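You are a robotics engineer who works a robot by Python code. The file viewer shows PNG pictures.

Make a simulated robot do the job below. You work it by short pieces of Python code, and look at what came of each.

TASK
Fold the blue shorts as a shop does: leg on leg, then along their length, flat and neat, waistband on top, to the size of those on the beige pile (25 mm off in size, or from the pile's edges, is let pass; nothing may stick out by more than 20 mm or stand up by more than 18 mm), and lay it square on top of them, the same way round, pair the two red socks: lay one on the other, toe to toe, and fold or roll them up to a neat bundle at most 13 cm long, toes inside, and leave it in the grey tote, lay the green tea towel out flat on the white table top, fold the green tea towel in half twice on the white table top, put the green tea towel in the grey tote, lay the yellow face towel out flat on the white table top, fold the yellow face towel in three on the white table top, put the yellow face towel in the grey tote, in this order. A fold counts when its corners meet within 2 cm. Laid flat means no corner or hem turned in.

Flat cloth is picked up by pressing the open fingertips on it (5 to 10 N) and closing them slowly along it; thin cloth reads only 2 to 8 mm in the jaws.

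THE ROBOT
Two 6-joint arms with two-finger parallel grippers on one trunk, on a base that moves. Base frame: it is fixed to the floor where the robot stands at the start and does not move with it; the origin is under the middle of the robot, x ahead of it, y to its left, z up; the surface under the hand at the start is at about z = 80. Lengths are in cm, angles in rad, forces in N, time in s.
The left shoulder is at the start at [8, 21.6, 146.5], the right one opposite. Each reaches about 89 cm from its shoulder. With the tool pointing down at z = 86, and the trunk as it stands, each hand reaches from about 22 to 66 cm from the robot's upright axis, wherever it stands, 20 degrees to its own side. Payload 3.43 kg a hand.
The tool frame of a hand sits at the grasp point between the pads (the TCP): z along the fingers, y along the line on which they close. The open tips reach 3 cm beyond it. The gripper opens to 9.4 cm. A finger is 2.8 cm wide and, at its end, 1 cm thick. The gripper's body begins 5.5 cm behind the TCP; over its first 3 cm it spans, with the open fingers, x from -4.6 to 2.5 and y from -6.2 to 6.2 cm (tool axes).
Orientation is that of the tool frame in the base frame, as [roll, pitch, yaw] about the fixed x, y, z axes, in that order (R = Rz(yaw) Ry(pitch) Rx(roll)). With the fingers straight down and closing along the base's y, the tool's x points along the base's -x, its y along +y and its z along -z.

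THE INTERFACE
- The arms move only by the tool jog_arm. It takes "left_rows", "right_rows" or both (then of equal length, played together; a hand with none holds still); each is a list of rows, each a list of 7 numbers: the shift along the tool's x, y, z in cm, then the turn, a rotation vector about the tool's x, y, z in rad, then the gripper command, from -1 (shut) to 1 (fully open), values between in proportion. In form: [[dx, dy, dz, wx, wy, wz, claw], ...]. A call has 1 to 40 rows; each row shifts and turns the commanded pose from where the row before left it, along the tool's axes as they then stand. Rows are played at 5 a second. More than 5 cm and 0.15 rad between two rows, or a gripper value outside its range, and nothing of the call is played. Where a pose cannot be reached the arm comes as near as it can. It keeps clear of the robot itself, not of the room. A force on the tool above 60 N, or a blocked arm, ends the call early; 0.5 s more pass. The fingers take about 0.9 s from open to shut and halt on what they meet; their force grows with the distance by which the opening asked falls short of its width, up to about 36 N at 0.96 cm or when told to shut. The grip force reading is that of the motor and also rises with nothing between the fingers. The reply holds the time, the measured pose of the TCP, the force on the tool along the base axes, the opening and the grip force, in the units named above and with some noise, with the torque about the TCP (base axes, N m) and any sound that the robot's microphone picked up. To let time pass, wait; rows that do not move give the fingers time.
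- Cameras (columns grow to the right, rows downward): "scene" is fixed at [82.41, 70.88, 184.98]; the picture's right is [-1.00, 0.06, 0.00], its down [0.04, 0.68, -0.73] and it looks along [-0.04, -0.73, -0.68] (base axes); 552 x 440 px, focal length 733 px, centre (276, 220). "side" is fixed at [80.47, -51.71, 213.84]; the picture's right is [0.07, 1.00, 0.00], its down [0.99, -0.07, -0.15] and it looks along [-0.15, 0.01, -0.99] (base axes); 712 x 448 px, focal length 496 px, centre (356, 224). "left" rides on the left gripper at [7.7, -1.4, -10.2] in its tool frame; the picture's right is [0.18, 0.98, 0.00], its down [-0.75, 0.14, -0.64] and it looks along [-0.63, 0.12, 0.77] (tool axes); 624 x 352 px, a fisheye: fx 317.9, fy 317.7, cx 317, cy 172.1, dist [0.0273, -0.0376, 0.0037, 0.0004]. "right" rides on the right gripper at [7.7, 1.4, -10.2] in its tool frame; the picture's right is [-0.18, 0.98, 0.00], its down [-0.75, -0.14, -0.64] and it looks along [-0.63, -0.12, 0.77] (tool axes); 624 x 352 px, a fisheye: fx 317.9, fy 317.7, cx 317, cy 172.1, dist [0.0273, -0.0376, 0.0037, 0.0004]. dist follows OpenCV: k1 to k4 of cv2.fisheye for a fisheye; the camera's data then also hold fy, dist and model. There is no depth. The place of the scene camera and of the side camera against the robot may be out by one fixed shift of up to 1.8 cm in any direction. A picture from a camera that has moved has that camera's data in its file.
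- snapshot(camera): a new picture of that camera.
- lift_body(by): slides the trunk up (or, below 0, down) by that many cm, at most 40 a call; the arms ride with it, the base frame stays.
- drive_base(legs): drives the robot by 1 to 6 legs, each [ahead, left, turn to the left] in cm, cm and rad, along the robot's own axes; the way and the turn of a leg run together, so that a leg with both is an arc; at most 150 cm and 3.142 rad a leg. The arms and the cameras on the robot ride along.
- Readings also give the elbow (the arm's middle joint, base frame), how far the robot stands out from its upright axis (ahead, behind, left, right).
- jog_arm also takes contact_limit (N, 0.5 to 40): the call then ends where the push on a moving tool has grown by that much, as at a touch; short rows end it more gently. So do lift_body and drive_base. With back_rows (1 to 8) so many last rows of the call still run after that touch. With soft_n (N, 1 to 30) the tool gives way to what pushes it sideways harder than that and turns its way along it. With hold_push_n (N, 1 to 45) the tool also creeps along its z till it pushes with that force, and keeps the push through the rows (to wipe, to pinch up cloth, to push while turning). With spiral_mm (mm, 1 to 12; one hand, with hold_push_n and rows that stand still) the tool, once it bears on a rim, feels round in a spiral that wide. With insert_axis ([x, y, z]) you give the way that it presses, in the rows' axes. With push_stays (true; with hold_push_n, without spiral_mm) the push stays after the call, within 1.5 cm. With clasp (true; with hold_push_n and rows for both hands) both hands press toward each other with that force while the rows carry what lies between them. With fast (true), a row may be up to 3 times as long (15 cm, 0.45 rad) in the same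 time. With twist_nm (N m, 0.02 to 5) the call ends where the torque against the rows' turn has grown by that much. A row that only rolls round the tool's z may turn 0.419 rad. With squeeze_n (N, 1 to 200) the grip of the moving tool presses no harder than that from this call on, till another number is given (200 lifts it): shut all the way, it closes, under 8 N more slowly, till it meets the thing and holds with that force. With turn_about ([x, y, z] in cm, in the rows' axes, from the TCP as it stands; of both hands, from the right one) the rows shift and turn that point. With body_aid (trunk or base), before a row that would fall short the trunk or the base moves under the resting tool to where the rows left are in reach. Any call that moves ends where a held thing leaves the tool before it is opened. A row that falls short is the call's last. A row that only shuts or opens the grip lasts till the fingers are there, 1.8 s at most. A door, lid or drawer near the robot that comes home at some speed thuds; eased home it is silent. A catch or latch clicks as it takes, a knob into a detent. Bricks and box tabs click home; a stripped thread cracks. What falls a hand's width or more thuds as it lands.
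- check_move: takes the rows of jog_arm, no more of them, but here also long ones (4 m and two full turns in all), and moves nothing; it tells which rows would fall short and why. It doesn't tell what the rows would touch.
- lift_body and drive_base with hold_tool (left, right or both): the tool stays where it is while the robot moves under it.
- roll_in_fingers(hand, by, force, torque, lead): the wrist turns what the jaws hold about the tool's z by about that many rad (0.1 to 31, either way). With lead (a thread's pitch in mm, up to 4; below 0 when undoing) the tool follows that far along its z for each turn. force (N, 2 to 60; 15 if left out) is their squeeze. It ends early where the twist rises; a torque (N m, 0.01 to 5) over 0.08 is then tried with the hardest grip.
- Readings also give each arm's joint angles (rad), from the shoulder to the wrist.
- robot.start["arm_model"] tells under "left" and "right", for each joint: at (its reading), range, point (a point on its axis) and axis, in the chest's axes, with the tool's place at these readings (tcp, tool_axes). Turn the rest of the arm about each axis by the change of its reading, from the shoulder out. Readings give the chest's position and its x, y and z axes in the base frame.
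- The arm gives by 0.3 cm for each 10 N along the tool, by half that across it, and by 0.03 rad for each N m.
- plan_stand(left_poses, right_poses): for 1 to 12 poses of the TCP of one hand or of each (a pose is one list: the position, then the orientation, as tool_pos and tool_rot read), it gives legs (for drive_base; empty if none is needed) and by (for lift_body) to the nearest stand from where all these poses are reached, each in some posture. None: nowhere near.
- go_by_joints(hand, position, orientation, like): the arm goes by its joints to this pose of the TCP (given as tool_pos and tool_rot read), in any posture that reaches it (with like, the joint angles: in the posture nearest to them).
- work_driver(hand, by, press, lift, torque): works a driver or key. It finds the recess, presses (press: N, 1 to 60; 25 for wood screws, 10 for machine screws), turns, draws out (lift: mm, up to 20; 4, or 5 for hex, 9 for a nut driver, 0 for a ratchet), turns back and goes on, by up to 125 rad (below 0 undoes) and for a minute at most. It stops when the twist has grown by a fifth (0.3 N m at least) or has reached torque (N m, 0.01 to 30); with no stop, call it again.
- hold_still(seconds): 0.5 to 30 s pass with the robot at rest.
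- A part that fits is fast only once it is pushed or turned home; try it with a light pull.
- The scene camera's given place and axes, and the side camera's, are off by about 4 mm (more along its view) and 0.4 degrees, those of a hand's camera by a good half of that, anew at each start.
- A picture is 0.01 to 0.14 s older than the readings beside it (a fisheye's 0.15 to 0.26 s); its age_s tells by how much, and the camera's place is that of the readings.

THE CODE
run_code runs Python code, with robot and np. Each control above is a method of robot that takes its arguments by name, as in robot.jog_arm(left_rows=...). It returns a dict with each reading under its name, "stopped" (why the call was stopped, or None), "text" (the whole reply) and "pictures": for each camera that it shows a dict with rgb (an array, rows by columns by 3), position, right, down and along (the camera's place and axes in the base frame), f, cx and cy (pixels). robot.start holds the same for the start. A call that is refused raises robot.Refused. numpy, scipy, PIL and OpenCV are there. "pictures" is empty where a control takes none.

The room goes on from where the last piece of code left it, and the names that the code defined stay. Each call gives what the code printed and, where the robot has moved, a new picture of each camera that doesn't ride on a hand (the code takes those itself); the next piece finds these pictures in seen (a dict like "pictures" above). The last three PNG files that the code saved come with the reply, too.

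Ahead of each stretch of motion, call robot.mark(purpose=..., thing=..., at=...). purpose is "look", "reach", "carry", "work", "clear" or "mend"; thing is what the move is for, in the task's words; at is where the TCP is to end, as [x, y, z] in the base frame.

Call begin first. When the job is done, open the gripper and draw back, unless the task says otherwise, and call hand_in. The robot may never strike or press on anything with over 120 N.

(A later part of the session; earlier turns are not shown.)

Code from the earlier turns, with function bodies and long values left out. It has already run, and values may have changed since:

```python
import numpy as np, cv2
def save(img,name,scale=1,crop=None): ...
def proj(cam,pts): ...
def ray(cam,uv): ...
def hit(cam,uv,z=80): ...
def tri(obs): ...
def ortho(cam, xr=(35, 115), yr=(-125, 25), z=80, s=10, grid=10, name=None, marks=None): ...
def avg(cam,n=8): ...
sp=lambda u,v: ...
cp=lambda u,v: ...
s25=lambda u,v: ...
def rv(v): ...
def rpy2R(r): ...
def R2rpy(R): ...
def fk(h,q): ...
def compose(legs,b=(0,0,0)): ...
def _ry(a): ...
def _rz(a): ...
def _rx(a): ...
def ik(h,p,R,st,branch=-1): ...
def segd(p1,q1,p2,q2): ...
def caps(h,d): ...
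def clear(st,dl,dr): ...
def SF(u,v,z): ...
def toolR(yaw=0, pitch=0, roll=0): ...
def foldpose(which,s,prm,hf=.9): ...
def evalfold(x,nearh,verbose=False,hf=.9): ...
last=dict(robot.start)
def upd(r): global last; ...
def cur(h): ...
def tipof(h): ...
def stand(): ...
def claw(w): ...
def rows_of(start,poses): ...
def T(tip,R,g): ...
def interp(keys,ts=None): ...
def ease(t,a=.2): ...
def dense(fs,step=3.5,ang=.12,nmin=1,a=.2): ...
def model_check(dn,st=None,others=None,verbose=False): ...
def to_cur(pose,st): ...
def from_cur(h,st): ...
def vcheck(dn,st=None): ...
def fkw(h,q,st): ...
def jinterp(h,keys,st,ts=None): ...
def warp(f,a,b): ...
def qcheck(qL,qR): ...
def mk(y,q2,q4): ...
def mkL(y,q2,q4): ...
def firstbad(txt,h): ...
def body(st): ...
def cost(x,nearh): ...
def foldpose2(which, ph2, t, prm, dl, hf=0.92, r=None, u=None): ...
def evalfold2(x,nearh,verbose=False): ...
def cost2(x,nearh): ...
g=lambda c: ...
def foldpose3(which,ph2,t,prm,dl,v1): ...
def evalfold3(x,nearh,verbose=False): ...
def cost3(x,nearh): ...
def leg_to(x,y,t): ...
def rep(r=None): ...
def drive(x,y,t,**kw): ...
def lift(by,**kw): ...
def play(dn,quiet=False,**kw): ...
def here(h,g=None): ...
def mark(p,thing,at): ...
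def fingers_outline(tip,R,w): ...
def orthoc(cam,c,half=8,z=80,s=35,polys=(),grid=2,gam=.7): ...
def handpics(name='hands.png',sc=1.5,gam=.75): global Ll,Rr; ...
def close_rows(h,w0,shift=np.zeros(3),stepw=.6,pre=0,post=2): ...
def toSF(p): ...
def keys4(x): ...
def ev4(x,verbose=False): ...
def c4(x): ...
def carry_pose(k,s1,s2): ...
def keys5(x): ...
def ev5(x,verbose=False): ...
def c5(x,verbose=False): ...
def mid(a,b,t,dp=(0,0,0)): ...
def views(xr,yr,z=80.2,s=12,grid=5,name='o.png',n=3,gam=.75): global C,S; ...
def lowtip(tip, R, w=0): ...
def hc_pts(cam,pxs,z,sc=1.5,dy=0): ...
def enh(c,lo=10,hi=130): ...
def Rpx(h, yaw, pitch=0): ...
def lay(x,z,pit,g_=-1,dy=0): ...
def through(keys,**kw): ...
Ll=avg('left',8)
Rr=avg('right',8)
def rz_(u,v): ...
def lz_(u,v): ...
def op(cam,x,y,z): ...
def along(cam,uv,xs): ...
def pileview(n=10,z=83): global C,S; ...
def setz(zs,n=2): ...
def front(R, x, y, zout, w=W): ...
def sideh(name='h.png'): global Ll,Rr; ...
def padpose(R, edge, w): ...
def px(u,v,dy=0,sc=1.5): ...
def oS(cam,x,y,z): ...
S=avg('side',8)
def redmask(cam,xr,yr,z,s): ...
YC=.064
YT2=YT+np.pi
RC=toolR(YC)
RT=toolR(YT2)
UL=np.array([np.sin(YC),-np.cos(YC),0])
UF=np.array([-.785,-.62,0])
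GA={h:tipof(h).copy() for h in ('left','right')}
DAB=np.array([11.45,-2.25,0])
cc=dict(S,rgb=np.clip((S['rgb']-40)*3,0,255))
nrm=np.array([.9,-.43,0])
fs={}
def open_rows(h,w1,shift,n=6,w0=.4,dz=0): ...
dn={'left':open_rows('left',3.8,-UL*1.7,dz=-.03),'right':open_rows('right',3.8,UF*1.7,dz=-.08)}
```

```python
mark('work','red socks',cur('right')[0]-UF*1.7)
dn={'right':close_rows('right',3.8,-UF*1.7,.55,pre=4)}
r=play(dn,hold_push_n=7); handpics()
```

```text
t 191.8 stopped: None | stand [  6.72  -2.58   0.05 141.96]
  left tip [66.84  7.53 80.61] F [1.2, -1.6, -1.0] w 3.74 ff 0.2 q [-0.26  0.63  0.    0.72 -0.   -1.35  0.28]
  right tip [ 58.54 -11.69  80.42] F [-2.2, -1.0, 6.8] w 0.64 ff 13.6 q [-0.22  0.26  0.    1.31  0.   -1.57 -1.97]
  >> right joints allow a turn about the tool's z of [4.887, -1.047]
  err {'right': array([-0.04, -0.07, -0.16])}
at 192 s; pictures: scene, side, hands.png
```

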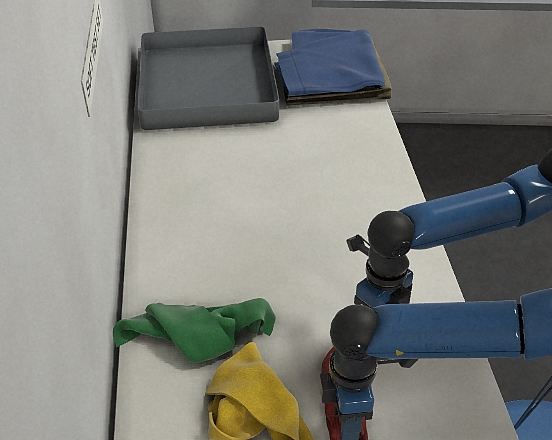

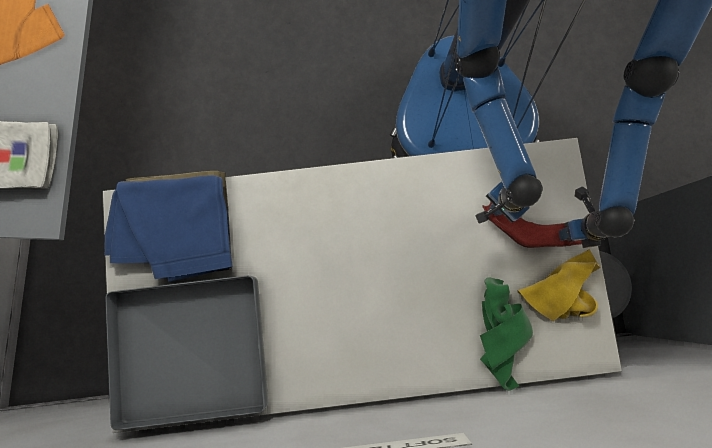

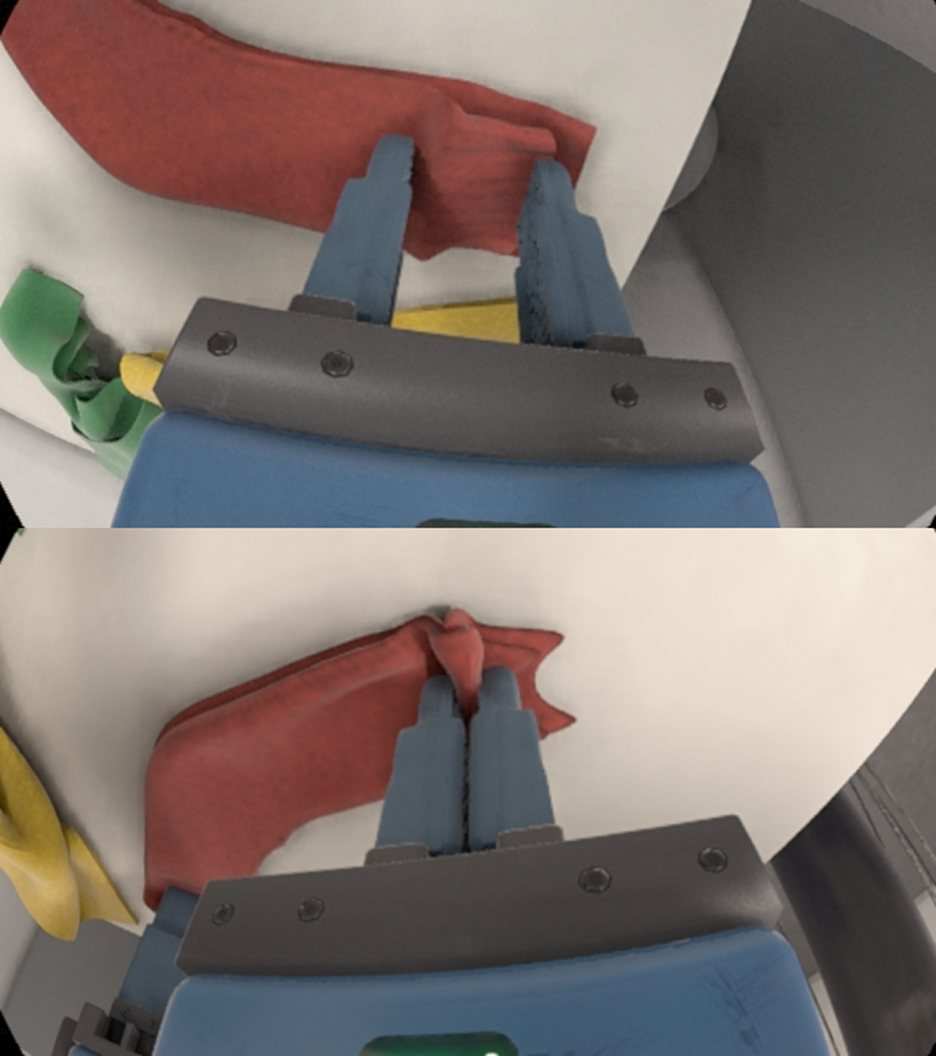

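```python
H=np.array([67.3,-4.3,80.]); F1=H+4.3*UF; F2=H-5.0*UL; CH=(F2-F1)/np.linalg.norm(F2-F1); YCH=np.arctan2(CH[1],CH[0])+np.pi/2
Z=np.array([0,0,1.])
def Rlean(yaw,d,a):
    # tool at that yaw, its body leaning by a toward the level direction d
    ax=np.cross(Z,d); return rv(ax/np.linalg.norm(ax)*a)@toolR(yaw)
def rest(h,st,ahead=42,side=24,z=96,pitch=.45,g=0.):
    p=_rz(st[2])@np.array([ahead,side*(1 if h=='left' else -1),0])+[st[0],st[1],z]; return T(p,toolR(st[2],pitch),g)
ST2=np.array([12.5,-3.5,.35,142.]); G0=tipof('right').copy(); G0[2]=80
r1=np.linalg.norm(G0-F1); print(F1,F2,CH,YCH,r1)
kA=[here('right',-1.),T(G0-UF*1.3+Z*2.9,RT,-1.),T(G0-UF*3.8+Z*5.1,RT,-1.)]
Rend=Rlean(YCH,CH,.55)
kB=[kA[-1],T(F1+CH*.3+Z*6.7,Rlean((YT2+YCH)/2,CH,.2),-1.),T(F1+CH*3.5+Z*4.6,Rlean(YCH,CH,.45),-1.),T(F1+CH*6.2+Z*1.7,Rend,-1.)]
a=here('left'); b=rest('left',stand(),g=claw(3.8))
dnA=dense({'right':interp(kA),'left':interp([a,(a[0]+[0,.3,3.5],a[1],a[2]),mid(a,b,.5,(0,0,2)),b])},3.2,.12)
print(len(dnA['left']),model_check(dnA),vcheck(dnA)[:200])
dnB=dense({'right':interp(kB)},1.3,.09); print(len(dnB['right']),model_check(dnB,ST2,{'left':rest('left',ST2)[:2]}))
for k in [T([66.9,7.5,80.5],toolR(YC+np.pi),0),T([66.9,7.5,80.5],toolR(YC),0),T(F1+Z*2.5,Rlean(YCH,-CH,.6),0)]: print(ik('right',k[0],k[1],ST2)[:2])
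```

```text
[63.9245 -6.966  80.    ] [66.98021841  0.68976349 80.        ] [0.3707017  0.92875199 0.        ] 2.7618282172714768 7.1601336982044455
16 ((np.float64(0.23), 'left', 0, array([-0.26,  0.62,  0.  ,  0.74, -0.  , -1.36,  0.28]), np.float64(-2.3)), (np.float64(7.0), 'Lfa-col', 15)) every row is in reach
20 ((np.float64(0.07), 'right', 10, array([-0.15,  0.28,  0.  ,  1.42, -0.2 , -1.94, -2.16]), np.float64(-11.8)), (np.float64(7.0), 'Lfa-col', 0))
(array([-0.27511119,  0.39384976,  0.        ,  1.1048958 , -0.        , -1.49874555, -2.58048146]), np.float64(0.42148853651294926))
(array([-0.27511119,  0.39384976,  0.        ,  1.1048958 , -0.        , -1.49874555,  0.56111119]), np.float64(0.5083844468741137))
(array([ 0.29534375, -0.10447176,  0.        ,  1.67541901,  0.55540239, -1.33097923, -2.77579613]), np.float64(0.22617387425738222))
at 192 s; pictures: scene, side
```

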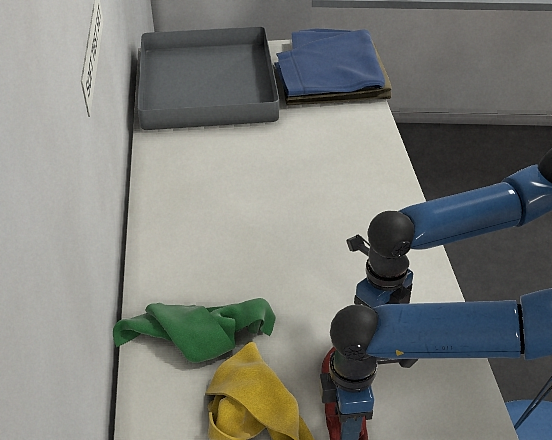

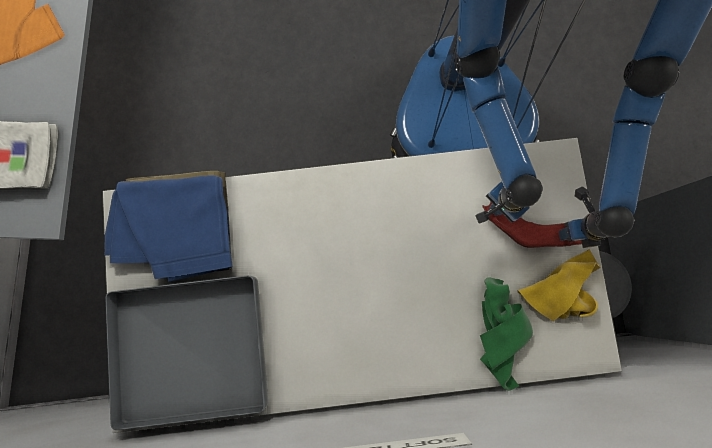

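```python
mark('work','red socks',kB[-1][0]); play(dnA)
r=drive(*ST2[:3],hold_tool='right')
kB[0]=here('right',-1.)
dnB=dense({'right':interp(kB)},1.5,.1); tx=vcheck(dnB); print(tx[:300],model_check(dnB))
Rr=avg('right',2); save(g(Rr),'h0.png',1.5)
if 'short' not in tx: play(dnB)
Rr=avg('right',2); save(g(Rr),'h.png',2); views((50,78),(-16,14),80.5,24,2)
```

```text
t 196.0 stopped: None | stand [  6.84  -2.56   0.05 141.96]
  left tip [47.68 23.32 95.94] F [0.8, -1.6, -1.0] w 3.74 ff 0.0 q [ 0.1  -0.27  0.    2.31  0.04 -1.6  -0.09]
  right tip [61.58 -9.38 84.82] F [0.0, 0.3, -0.8] w 0.64 ff 13.3 q [-0.26  0.35  0.    1.31 -0.   -1.66 -1.93]
  >> left joints allow a turn about the tool's z of [2.793, -2.967]
  >> right joints allow a turn about the tool's z of [4.887, -1.047]
  err {'right': array([ 0.05, -0.04, -0.28]), 'left': array([ 0.12, -0.01, -0.05])}
t 199.2 stopped: None | stand [ 12.58  -3.48   0.36 141.96]
  left tip [43.61 33.58 95.99] F [0.7, -0.2, 0.8] w 3.74 ff 0.0 q [ 0.1  -0.27  0.    2.31  0.04 -1.6  -0.09]
  right tip [61.57 -9.2  84.77] F [-1.2, 0.8, 0.0] w 0.64 ff 14.1 q [ 0.02  0.01  0.    1.76 -0.   -1.76 -1.91]
every row is in reach ((np.float64(0.07), 'right', 9, array([-0.18,  0.32,  0.  ,  1.33, -0.23, -1.94, -2.19]), np.float64(-10.2)), (np.float64(7.1), 'Lfa-col', 15))
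t 203.3 stopped: None | stand [ 12.5   -3.47   0.36 141.96]
  left tip [43.57 33.57 96.01] F [0.6, -0.3, 0.5] w 3.74 ff 0.0 q [ 0.1  -0.27  0.    2.31  0.04 -1.6  -0.09]
  right tip [66.19 -1.25 81.75] F [-0.6, -2.2, 2.5] w 0.62 ff 13.7 q [-0.27  0.61  0.    0.67 -0.29 -1.75 -2.12]
  >> right joints allow a turn about the tool's z of [5.061, -0.873]
  err {'right': array([-0.03, -0.05,  0.05])}
at 203 s; pictures: scene, side, h0.png, h.png, o.png
```

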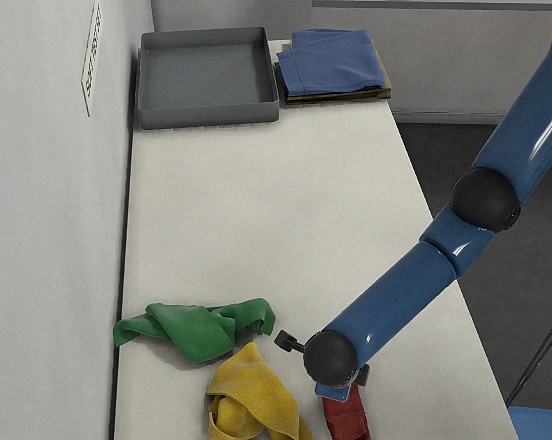

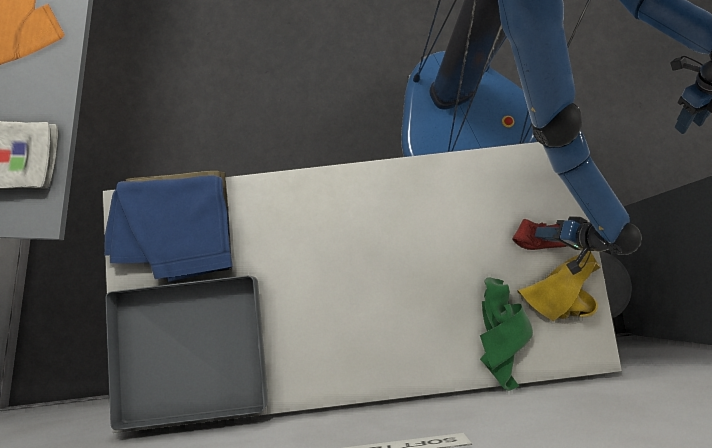

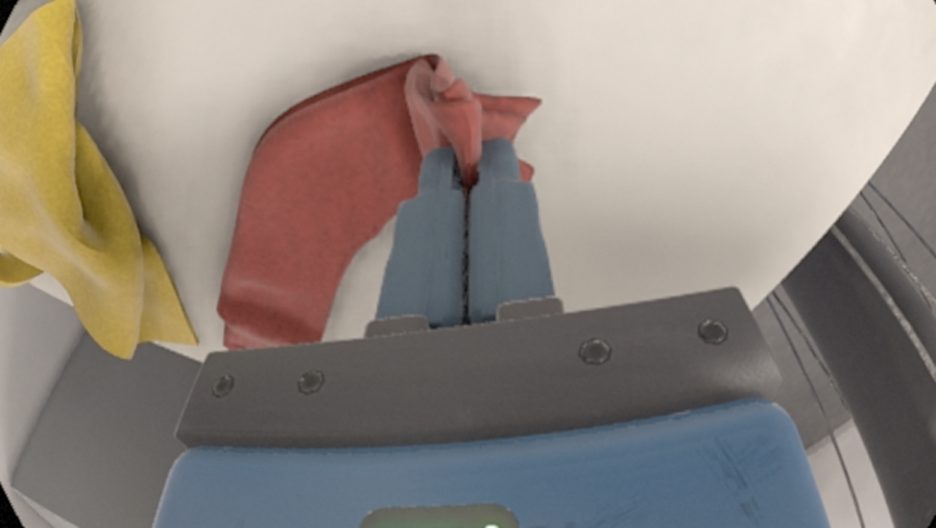

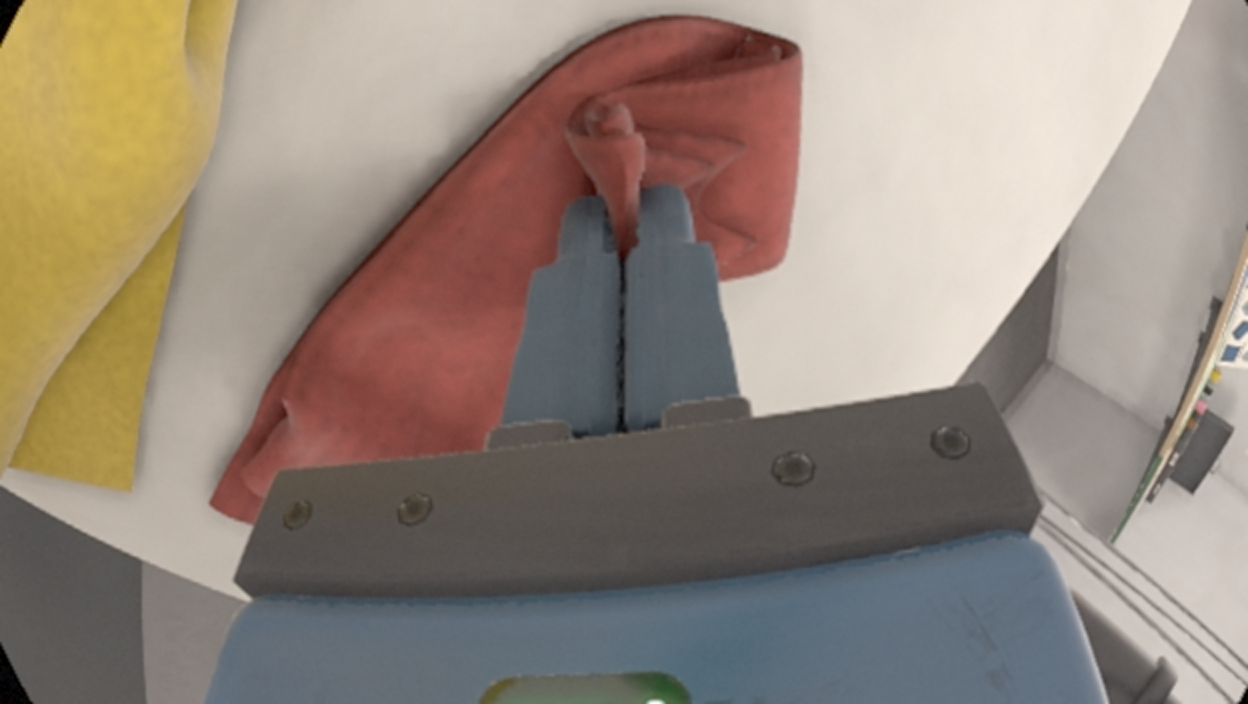

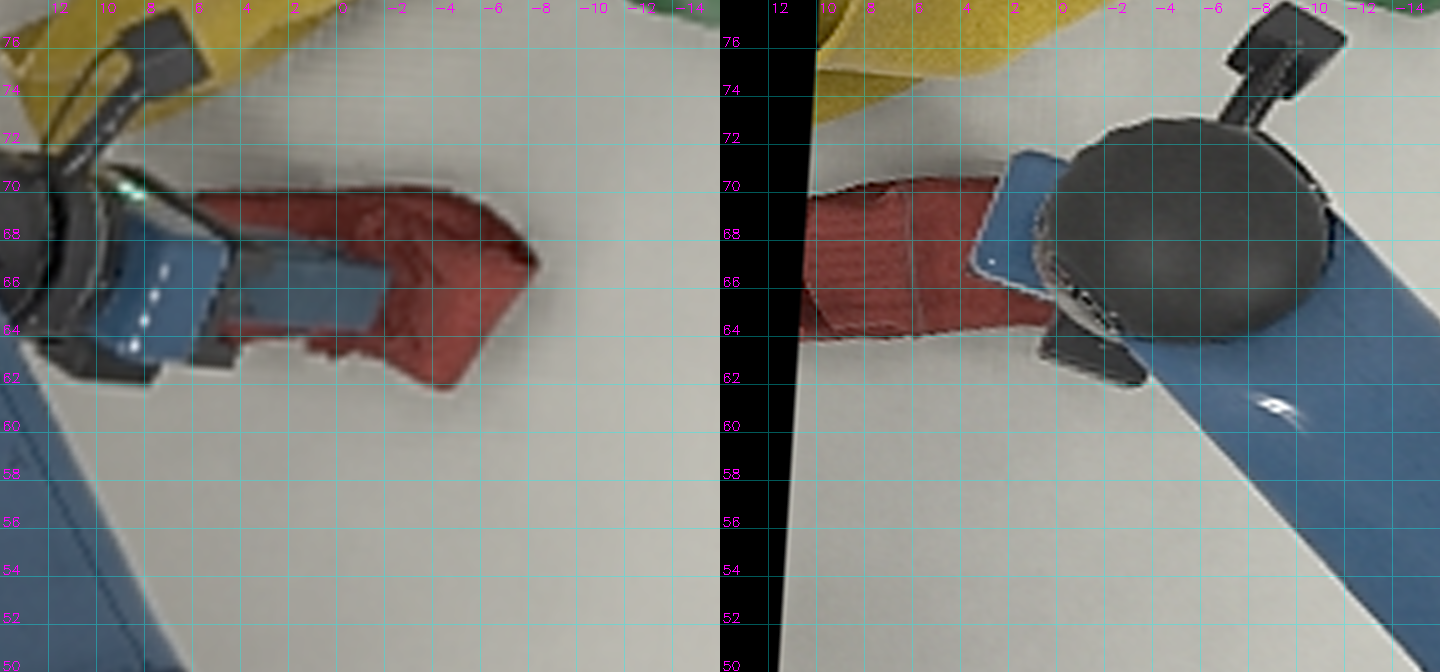

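```python
a=here('right',-1.); zt=a[1][:,2]; RCr=toolR(YC+np.pi)
k=[a,(a[0]-zt*.35+Z*.25,a[1],claw(1.8)),(a[0]-zt*2.0+Z*.9+CH*.3,a[1],claw(2.6)),T([66.8,7.4,85.5],RCr,claw(3.2))]
dn={'right':[(a[0]+Z*.15,a[1],claw(1.5))]+dense({'right':interp(k)},1.4,.11)['right']}; print(model_check(dn))
mark('clear','red socks',k[-1][0]); play(dn)
Rr=avg('right',3); save(g(Rr),'h.png',2); views((54,78),(-12,14),80.5,28,2)
save(orthoc(Rr,(66.5,3),12,80.5,35),'h2.png')
```

```text
((np.float64(0.17), 'right', 5, array([-0.29,  0.58,  0.  ,  0.85, -0.27, -1.83, -2.19]), np.float64(-3.4)), (np.float64(7.1), 'Lfa-col', 17))
t 207.2 stopped: None | stand [ 12.53  -3.46   0.36 141.96]
  left tip [43.59 33.58 96.  ] F [0.5, -0.3, 0.9] w 3.74 ff 0.1 q [ 0.1  -0.27  0.    2.31  0.04 -1.6  -0.09]
  right tip [66.87  7.5  85.43] F [0.4, 0.3, -0.5] w 3.23 ff 0.1 q [-0.27  0.38  0.    1.29 -0.   -1.67 -2.58]
  >> right joints allow a turn about the tool's z of [5.585, -0.349]
  err {'right': array([ 0.08,  0.12, -0.07])}
at 207 s; pictures: scene, side, h.png, o.png, h2.png
```

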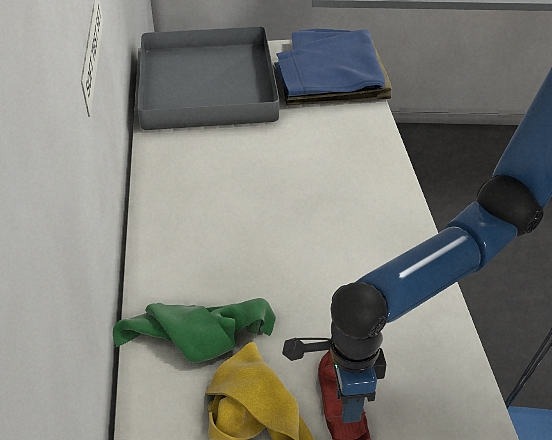

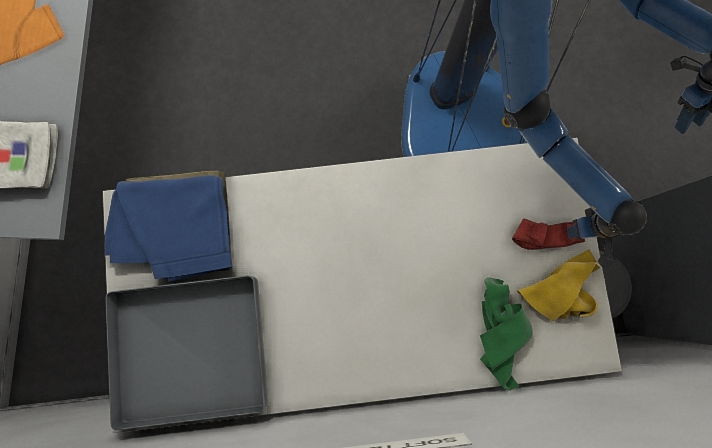

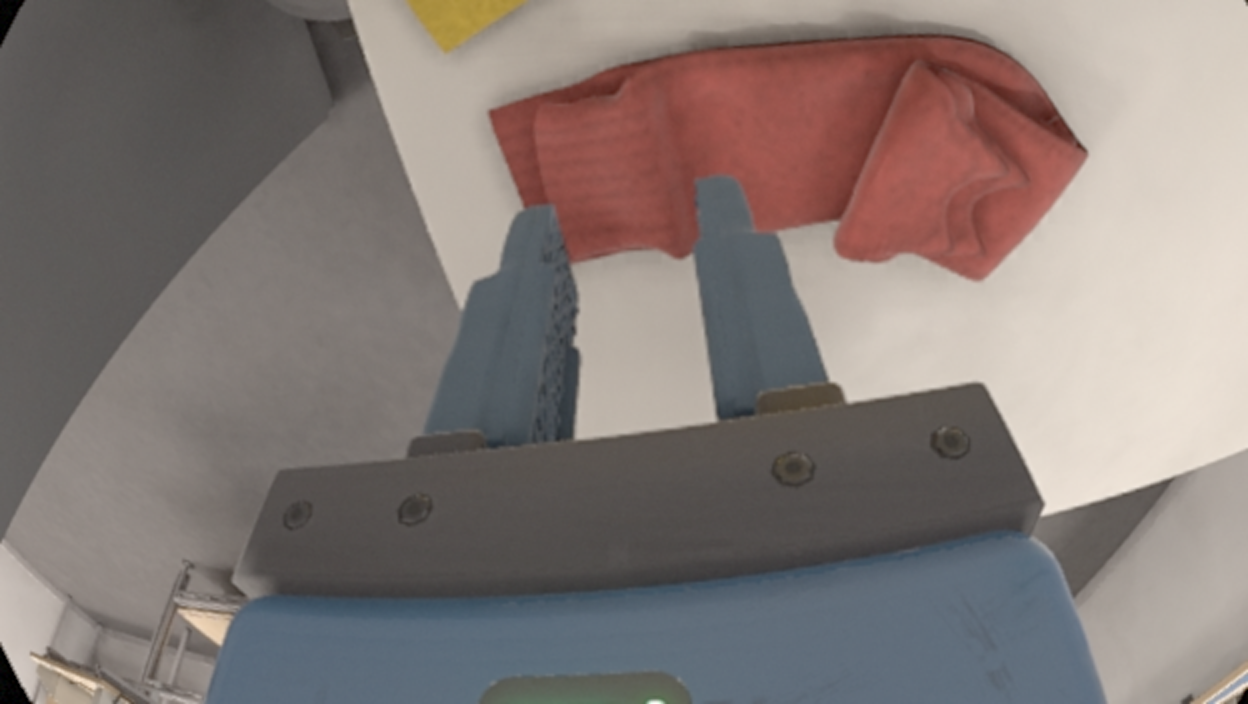

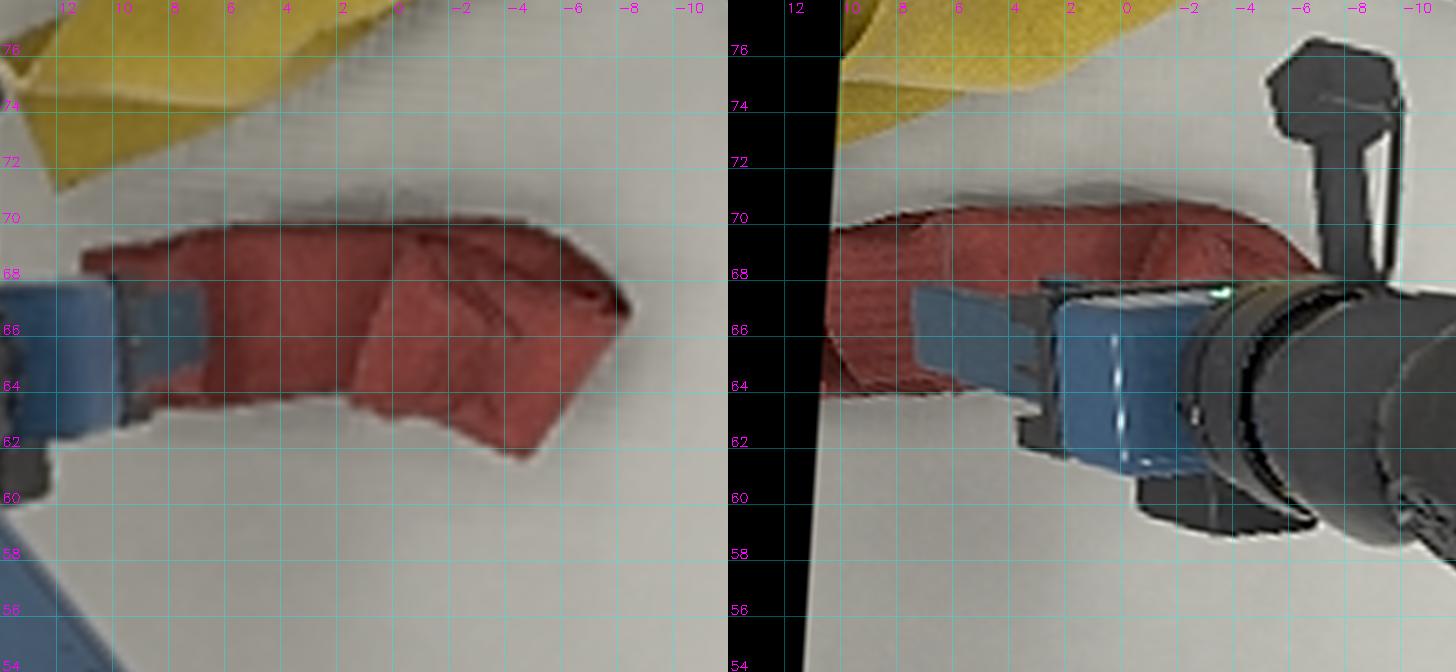

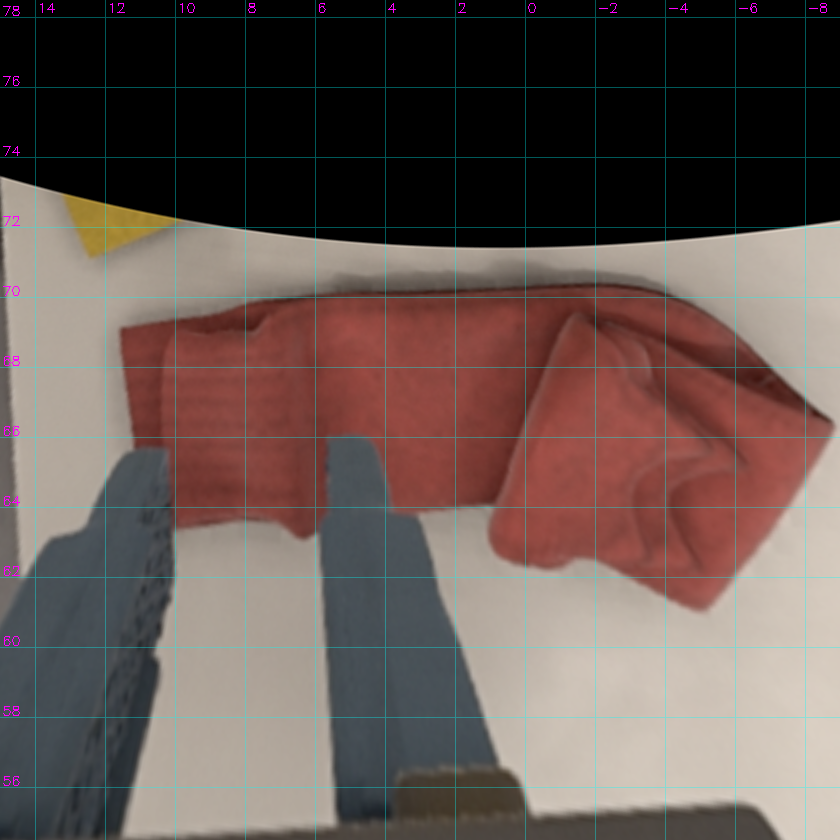

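```python
PC2=np.array([66.25,8.1,81.4])
dn=dense({'right':interp([here('right'),T(PC2,RCr,claw(3.1))])},1.6); mark('reach','red socks',PC2+[0,0,2]); play(dn,quiet=True)
mark('work','red socks',PC2+UL*1.4+[0,0,2])
r=play({'right':close_rows('right',3.1,UL*1.35,.5,pre=6)},hold_push_n=7)
Rr=avg('right',3); save(g(Rr),'h.png',2)
```

```text
t 216.9 stopped: None | stand [ 12.45  -3.44   0.36 141.96]
  left tip [43.54 33.6  96.01] F [0.8, -0.3, 1.1] w 3.74 ff 0.1 q [ 0.1  -0.27  0.    2.31  0.04 -1.6  -0.09]
  right tip [66.34  7.   80.49] F [0.0, 1.3, 6.1] w 0.51 ff 8.4 q [-0.27  0.36  0.    1.16  0.   -1.51 -2.59]
  >> right joints allow a turn about the tool's z of [5.585, -0.349]
  err {'right': array([ 0.02,  0.13, -0.85])}
at 217 s; pictures: scene, side, h.png
```

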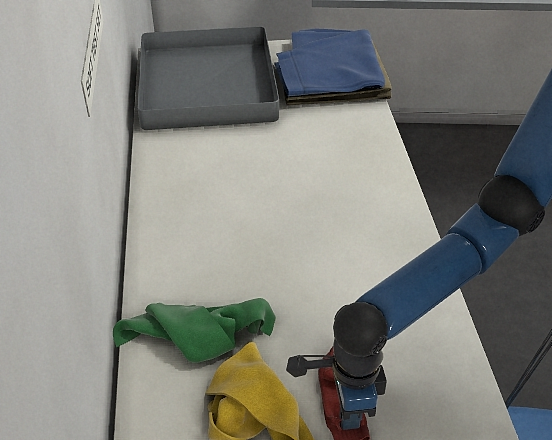

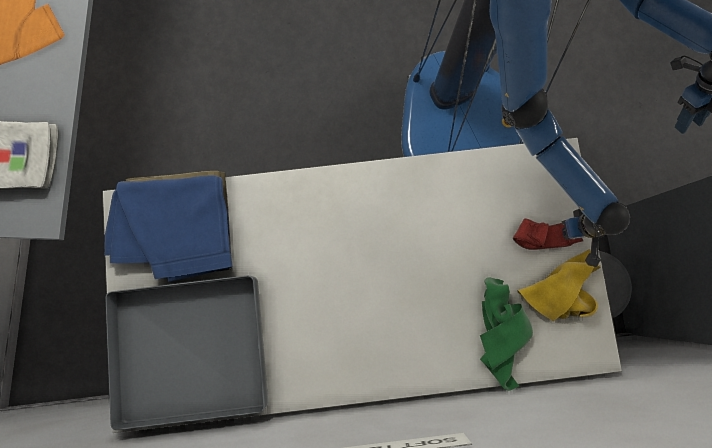

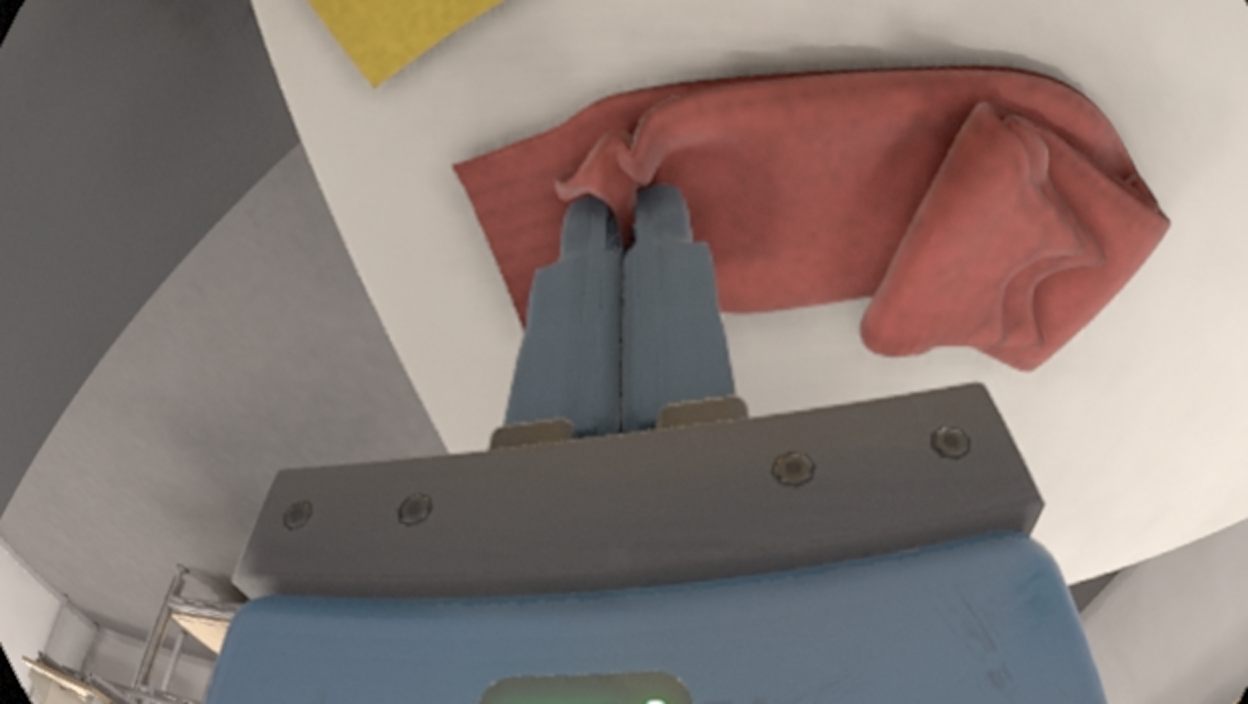

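```python
mark('mend','red socks',cur('right')[0]-UL*1.7)
r=play({'right':open_rows('right',4.2,-UL*1.6,dz=.18)})
Rr=avg('right',3); save(g(Rr),'h.png',2); save(orthoc(Rr,(66.5,7),7,80.5,55,fingers_outline(tipof('right'),cur('right')[1],last['right_width'])),'h2.png')
```

```text
t 218.4 stopped: None | stand [ 12.47  -3.48   0.36 141.96]
  left tip [43.54 33.56 96.02] F [0.7, -0.3, 0.9] w 3.74 ff 0.1 q [ 0.1  -0.27  0.    2.31  0.04 -1.6  -0.09]
  right tip [66.24  8.39 80.49] F [-0.8, -1.8, 5.4] w 4.18 ff 0.5 q [-0.3   0.39  0.    1.12 -0.   -1.5  -2.56]
  >> right joints allow a turn about the tool's z of [5.411, -0.349]
  err {'right': array([ 0.  , -0.2 , -0.18])}
at 218 s; pictures: scene, side, h.png, h2.png
```

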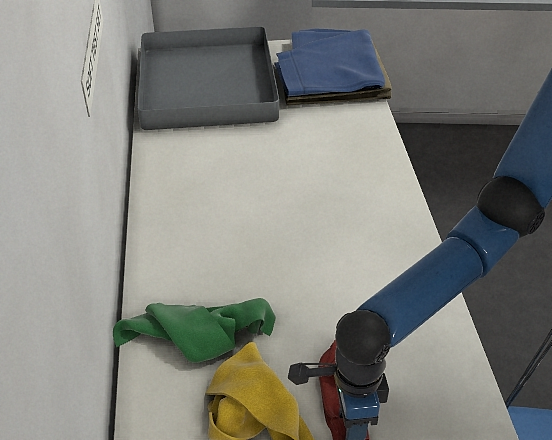

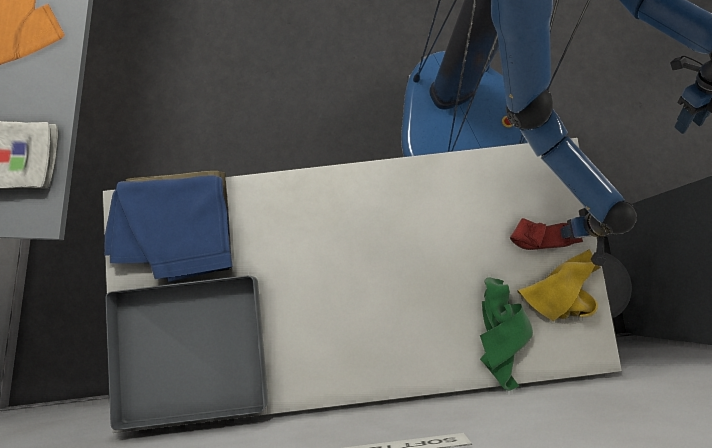

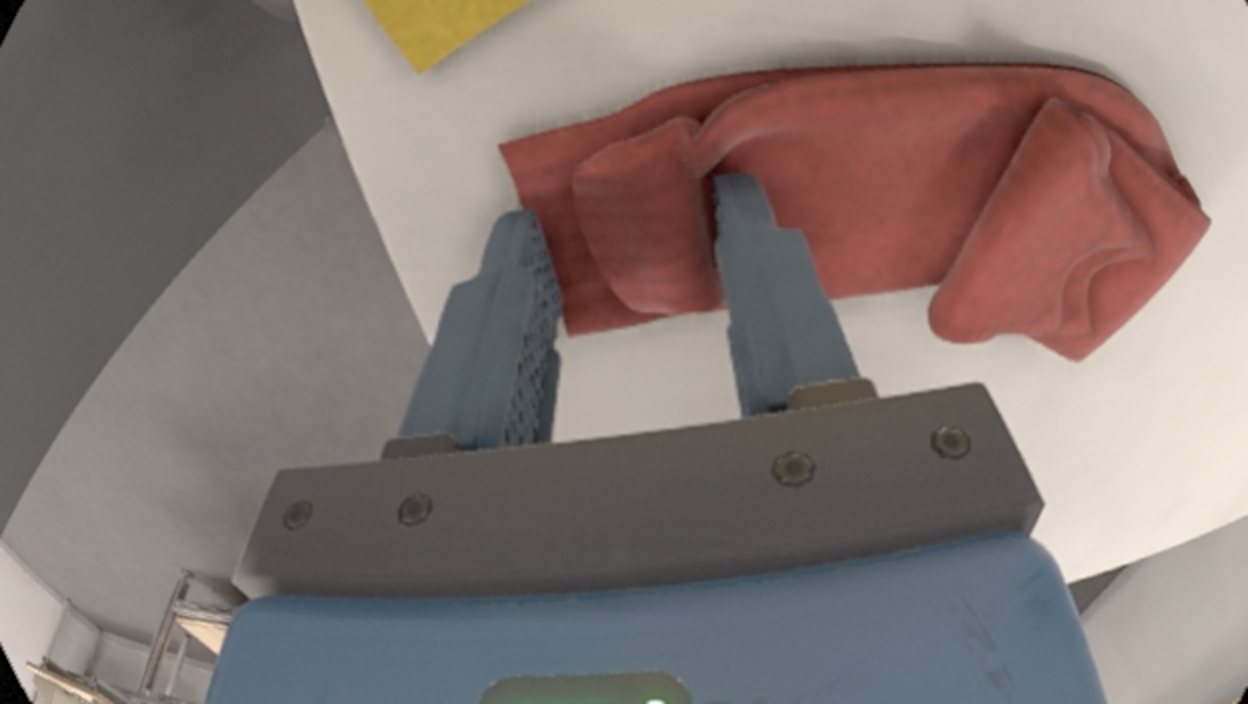

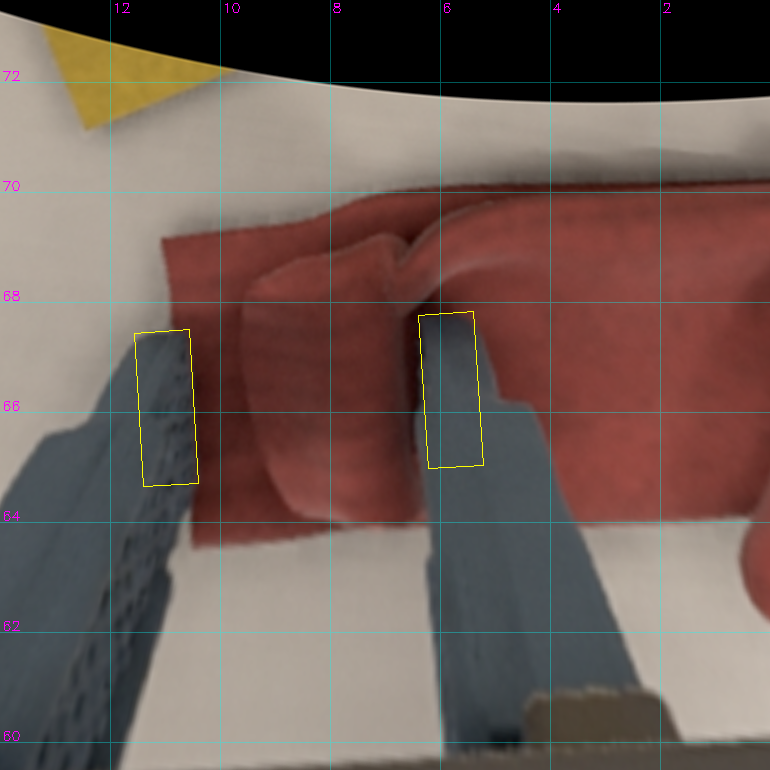

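```python
Rt=Rlean(YC+np.pi,-UL,.045); tp=np.array([66.35,7.35,81.0])
a=here('right'); k=[a,T([66.3,8.0,81.5],Rt,claw(4.5)),T(tp,Rt,claw(4.6))]
dn={'right':[(a[0]+Z*.9,a[1],claw(4.5)),T([66.35,7.5,81.5],Rt,claw(4.6)),T(tp,Rt,claw(4.6))]}
mark('mend','red socks',tp+[0,0,2.5]); play(dn,quiet=True)
r=play({'right':close_rows('right',4.6,UL*2.0,.55,pre=6)},hold_push_n=9)
Rr=avg('right',3); save(g(Rr),'h.png',2)
```

```text
t 222.8 stopped: None | stand [ 12.45  -3.44   0.36 141.96]
  left tip [43.52 33.59 96.01] F [0.4, -0.2, 1.0] w 3.74 ff 0.1 q [ 0.1  -0.27  0.    2.31  0.04 -1.6  -0.09]
  right tip [66.48  5.72 80.38] F [-0.5, 1.6, 9.2] w 0.68 ff 15.5 q [-0.26  0.36  0.    1.15 -0.04 -1.54 -2.59]
  >> right joints allow a turn about the tool's z of [5.585, -0.349]
  err {'right': array([ 0.04,  0.11, -0.45])}
at 223 s; pictures: scene, side, h.png
```

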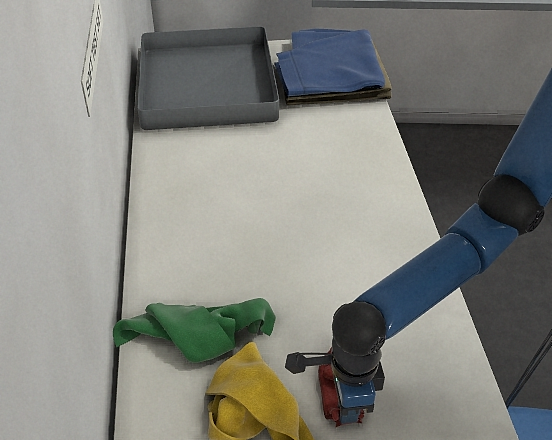

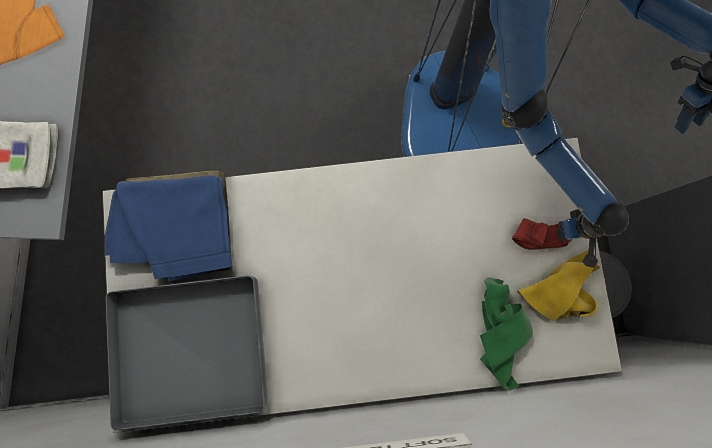

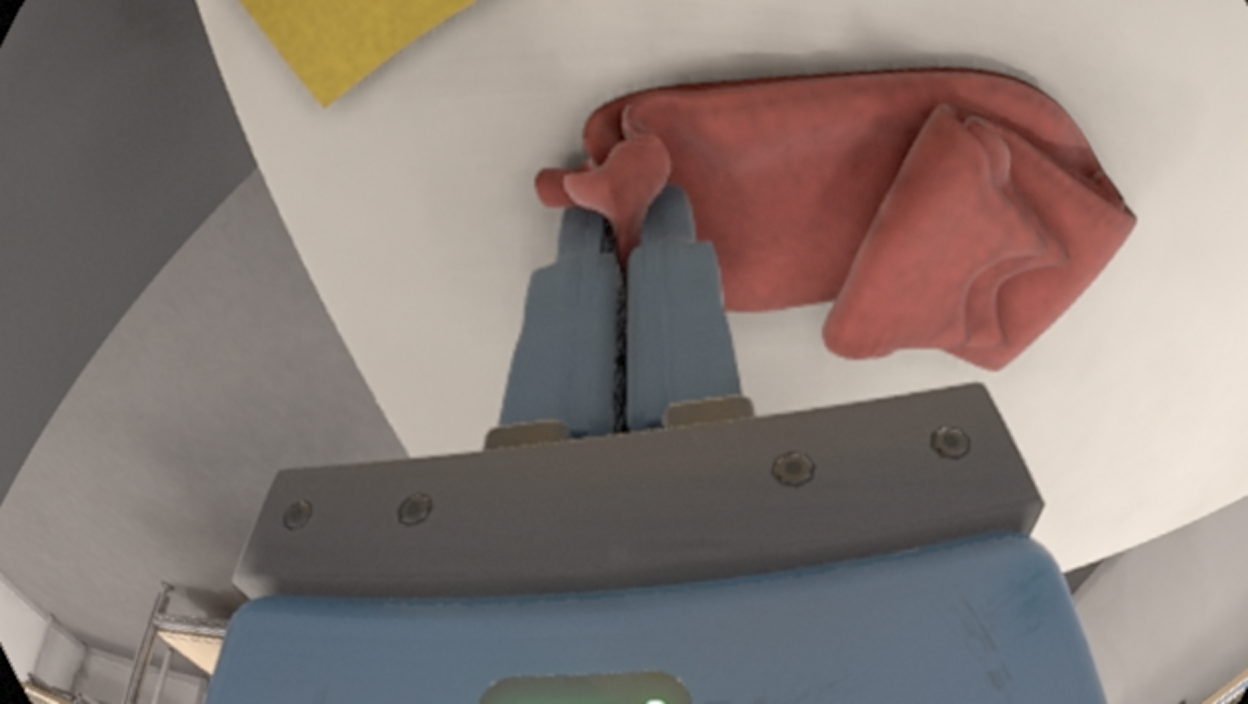

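```python
G=tipof('right'); 
k=[here('right',-1.),T([66.55,4.7,82.6],RCr,-1.),T([66.65,2.6,84.4],Rlean(YC+np.pi-.1,-CH,.1),-1.),T([66.5,.4,85.1],Rlean(YCH+.2,-CH,.25),-1.),T([66.0,-1.4,84.3],Rlean(YCH+.1,-CH,.42),-1.),T([65.6,-2.4,83.2],Rlean(YCH+.1,-CH,.5),-1.)]
dn=dense({'right':interp(k)},1.3,.1); print(len(dn['right']),model_check(dn))
mark('work','red socks',k[-1][0]); play(dn)
Rr=avg('right',3); save(g(Rr),'h.png',2); views((54,78),(-14,10),81,28,2)
```

```text
16 ((np.float64(0.34), 'right', 15, array([ 0.12, -0.02,  0.  ,  1.65,  0.41, -1.35, -2.67]), np.float64(-16.6)), (np.float64(7.1), 'Lfa-col', 15))
t 226.4 stopped: None | stand [ 12.52  -3.44   0.36 141.96]
  left tip [43.58 33.59 96.  ] F [0.1, -0.1, 1.2] w 3.74 ff 0.2 q [ 0.1  -0.27  0.    2.31  0.04 -1.6  -0.09]
  right tip [65.49 -2.57 82.74] F [-0.8, 1.1, 0.7] w 0.66 ff 14.0 q [ 0.12 -0.02  0.    1.64  0.42 -1.34 -2.67]
  >> right joints allow a turn about the tool's z of [5.585, -0.349]
  err {'right': array([-0.11, -0.16, -0.46])}
at 227 s; pictures: scene, side, h.png, o.png
```

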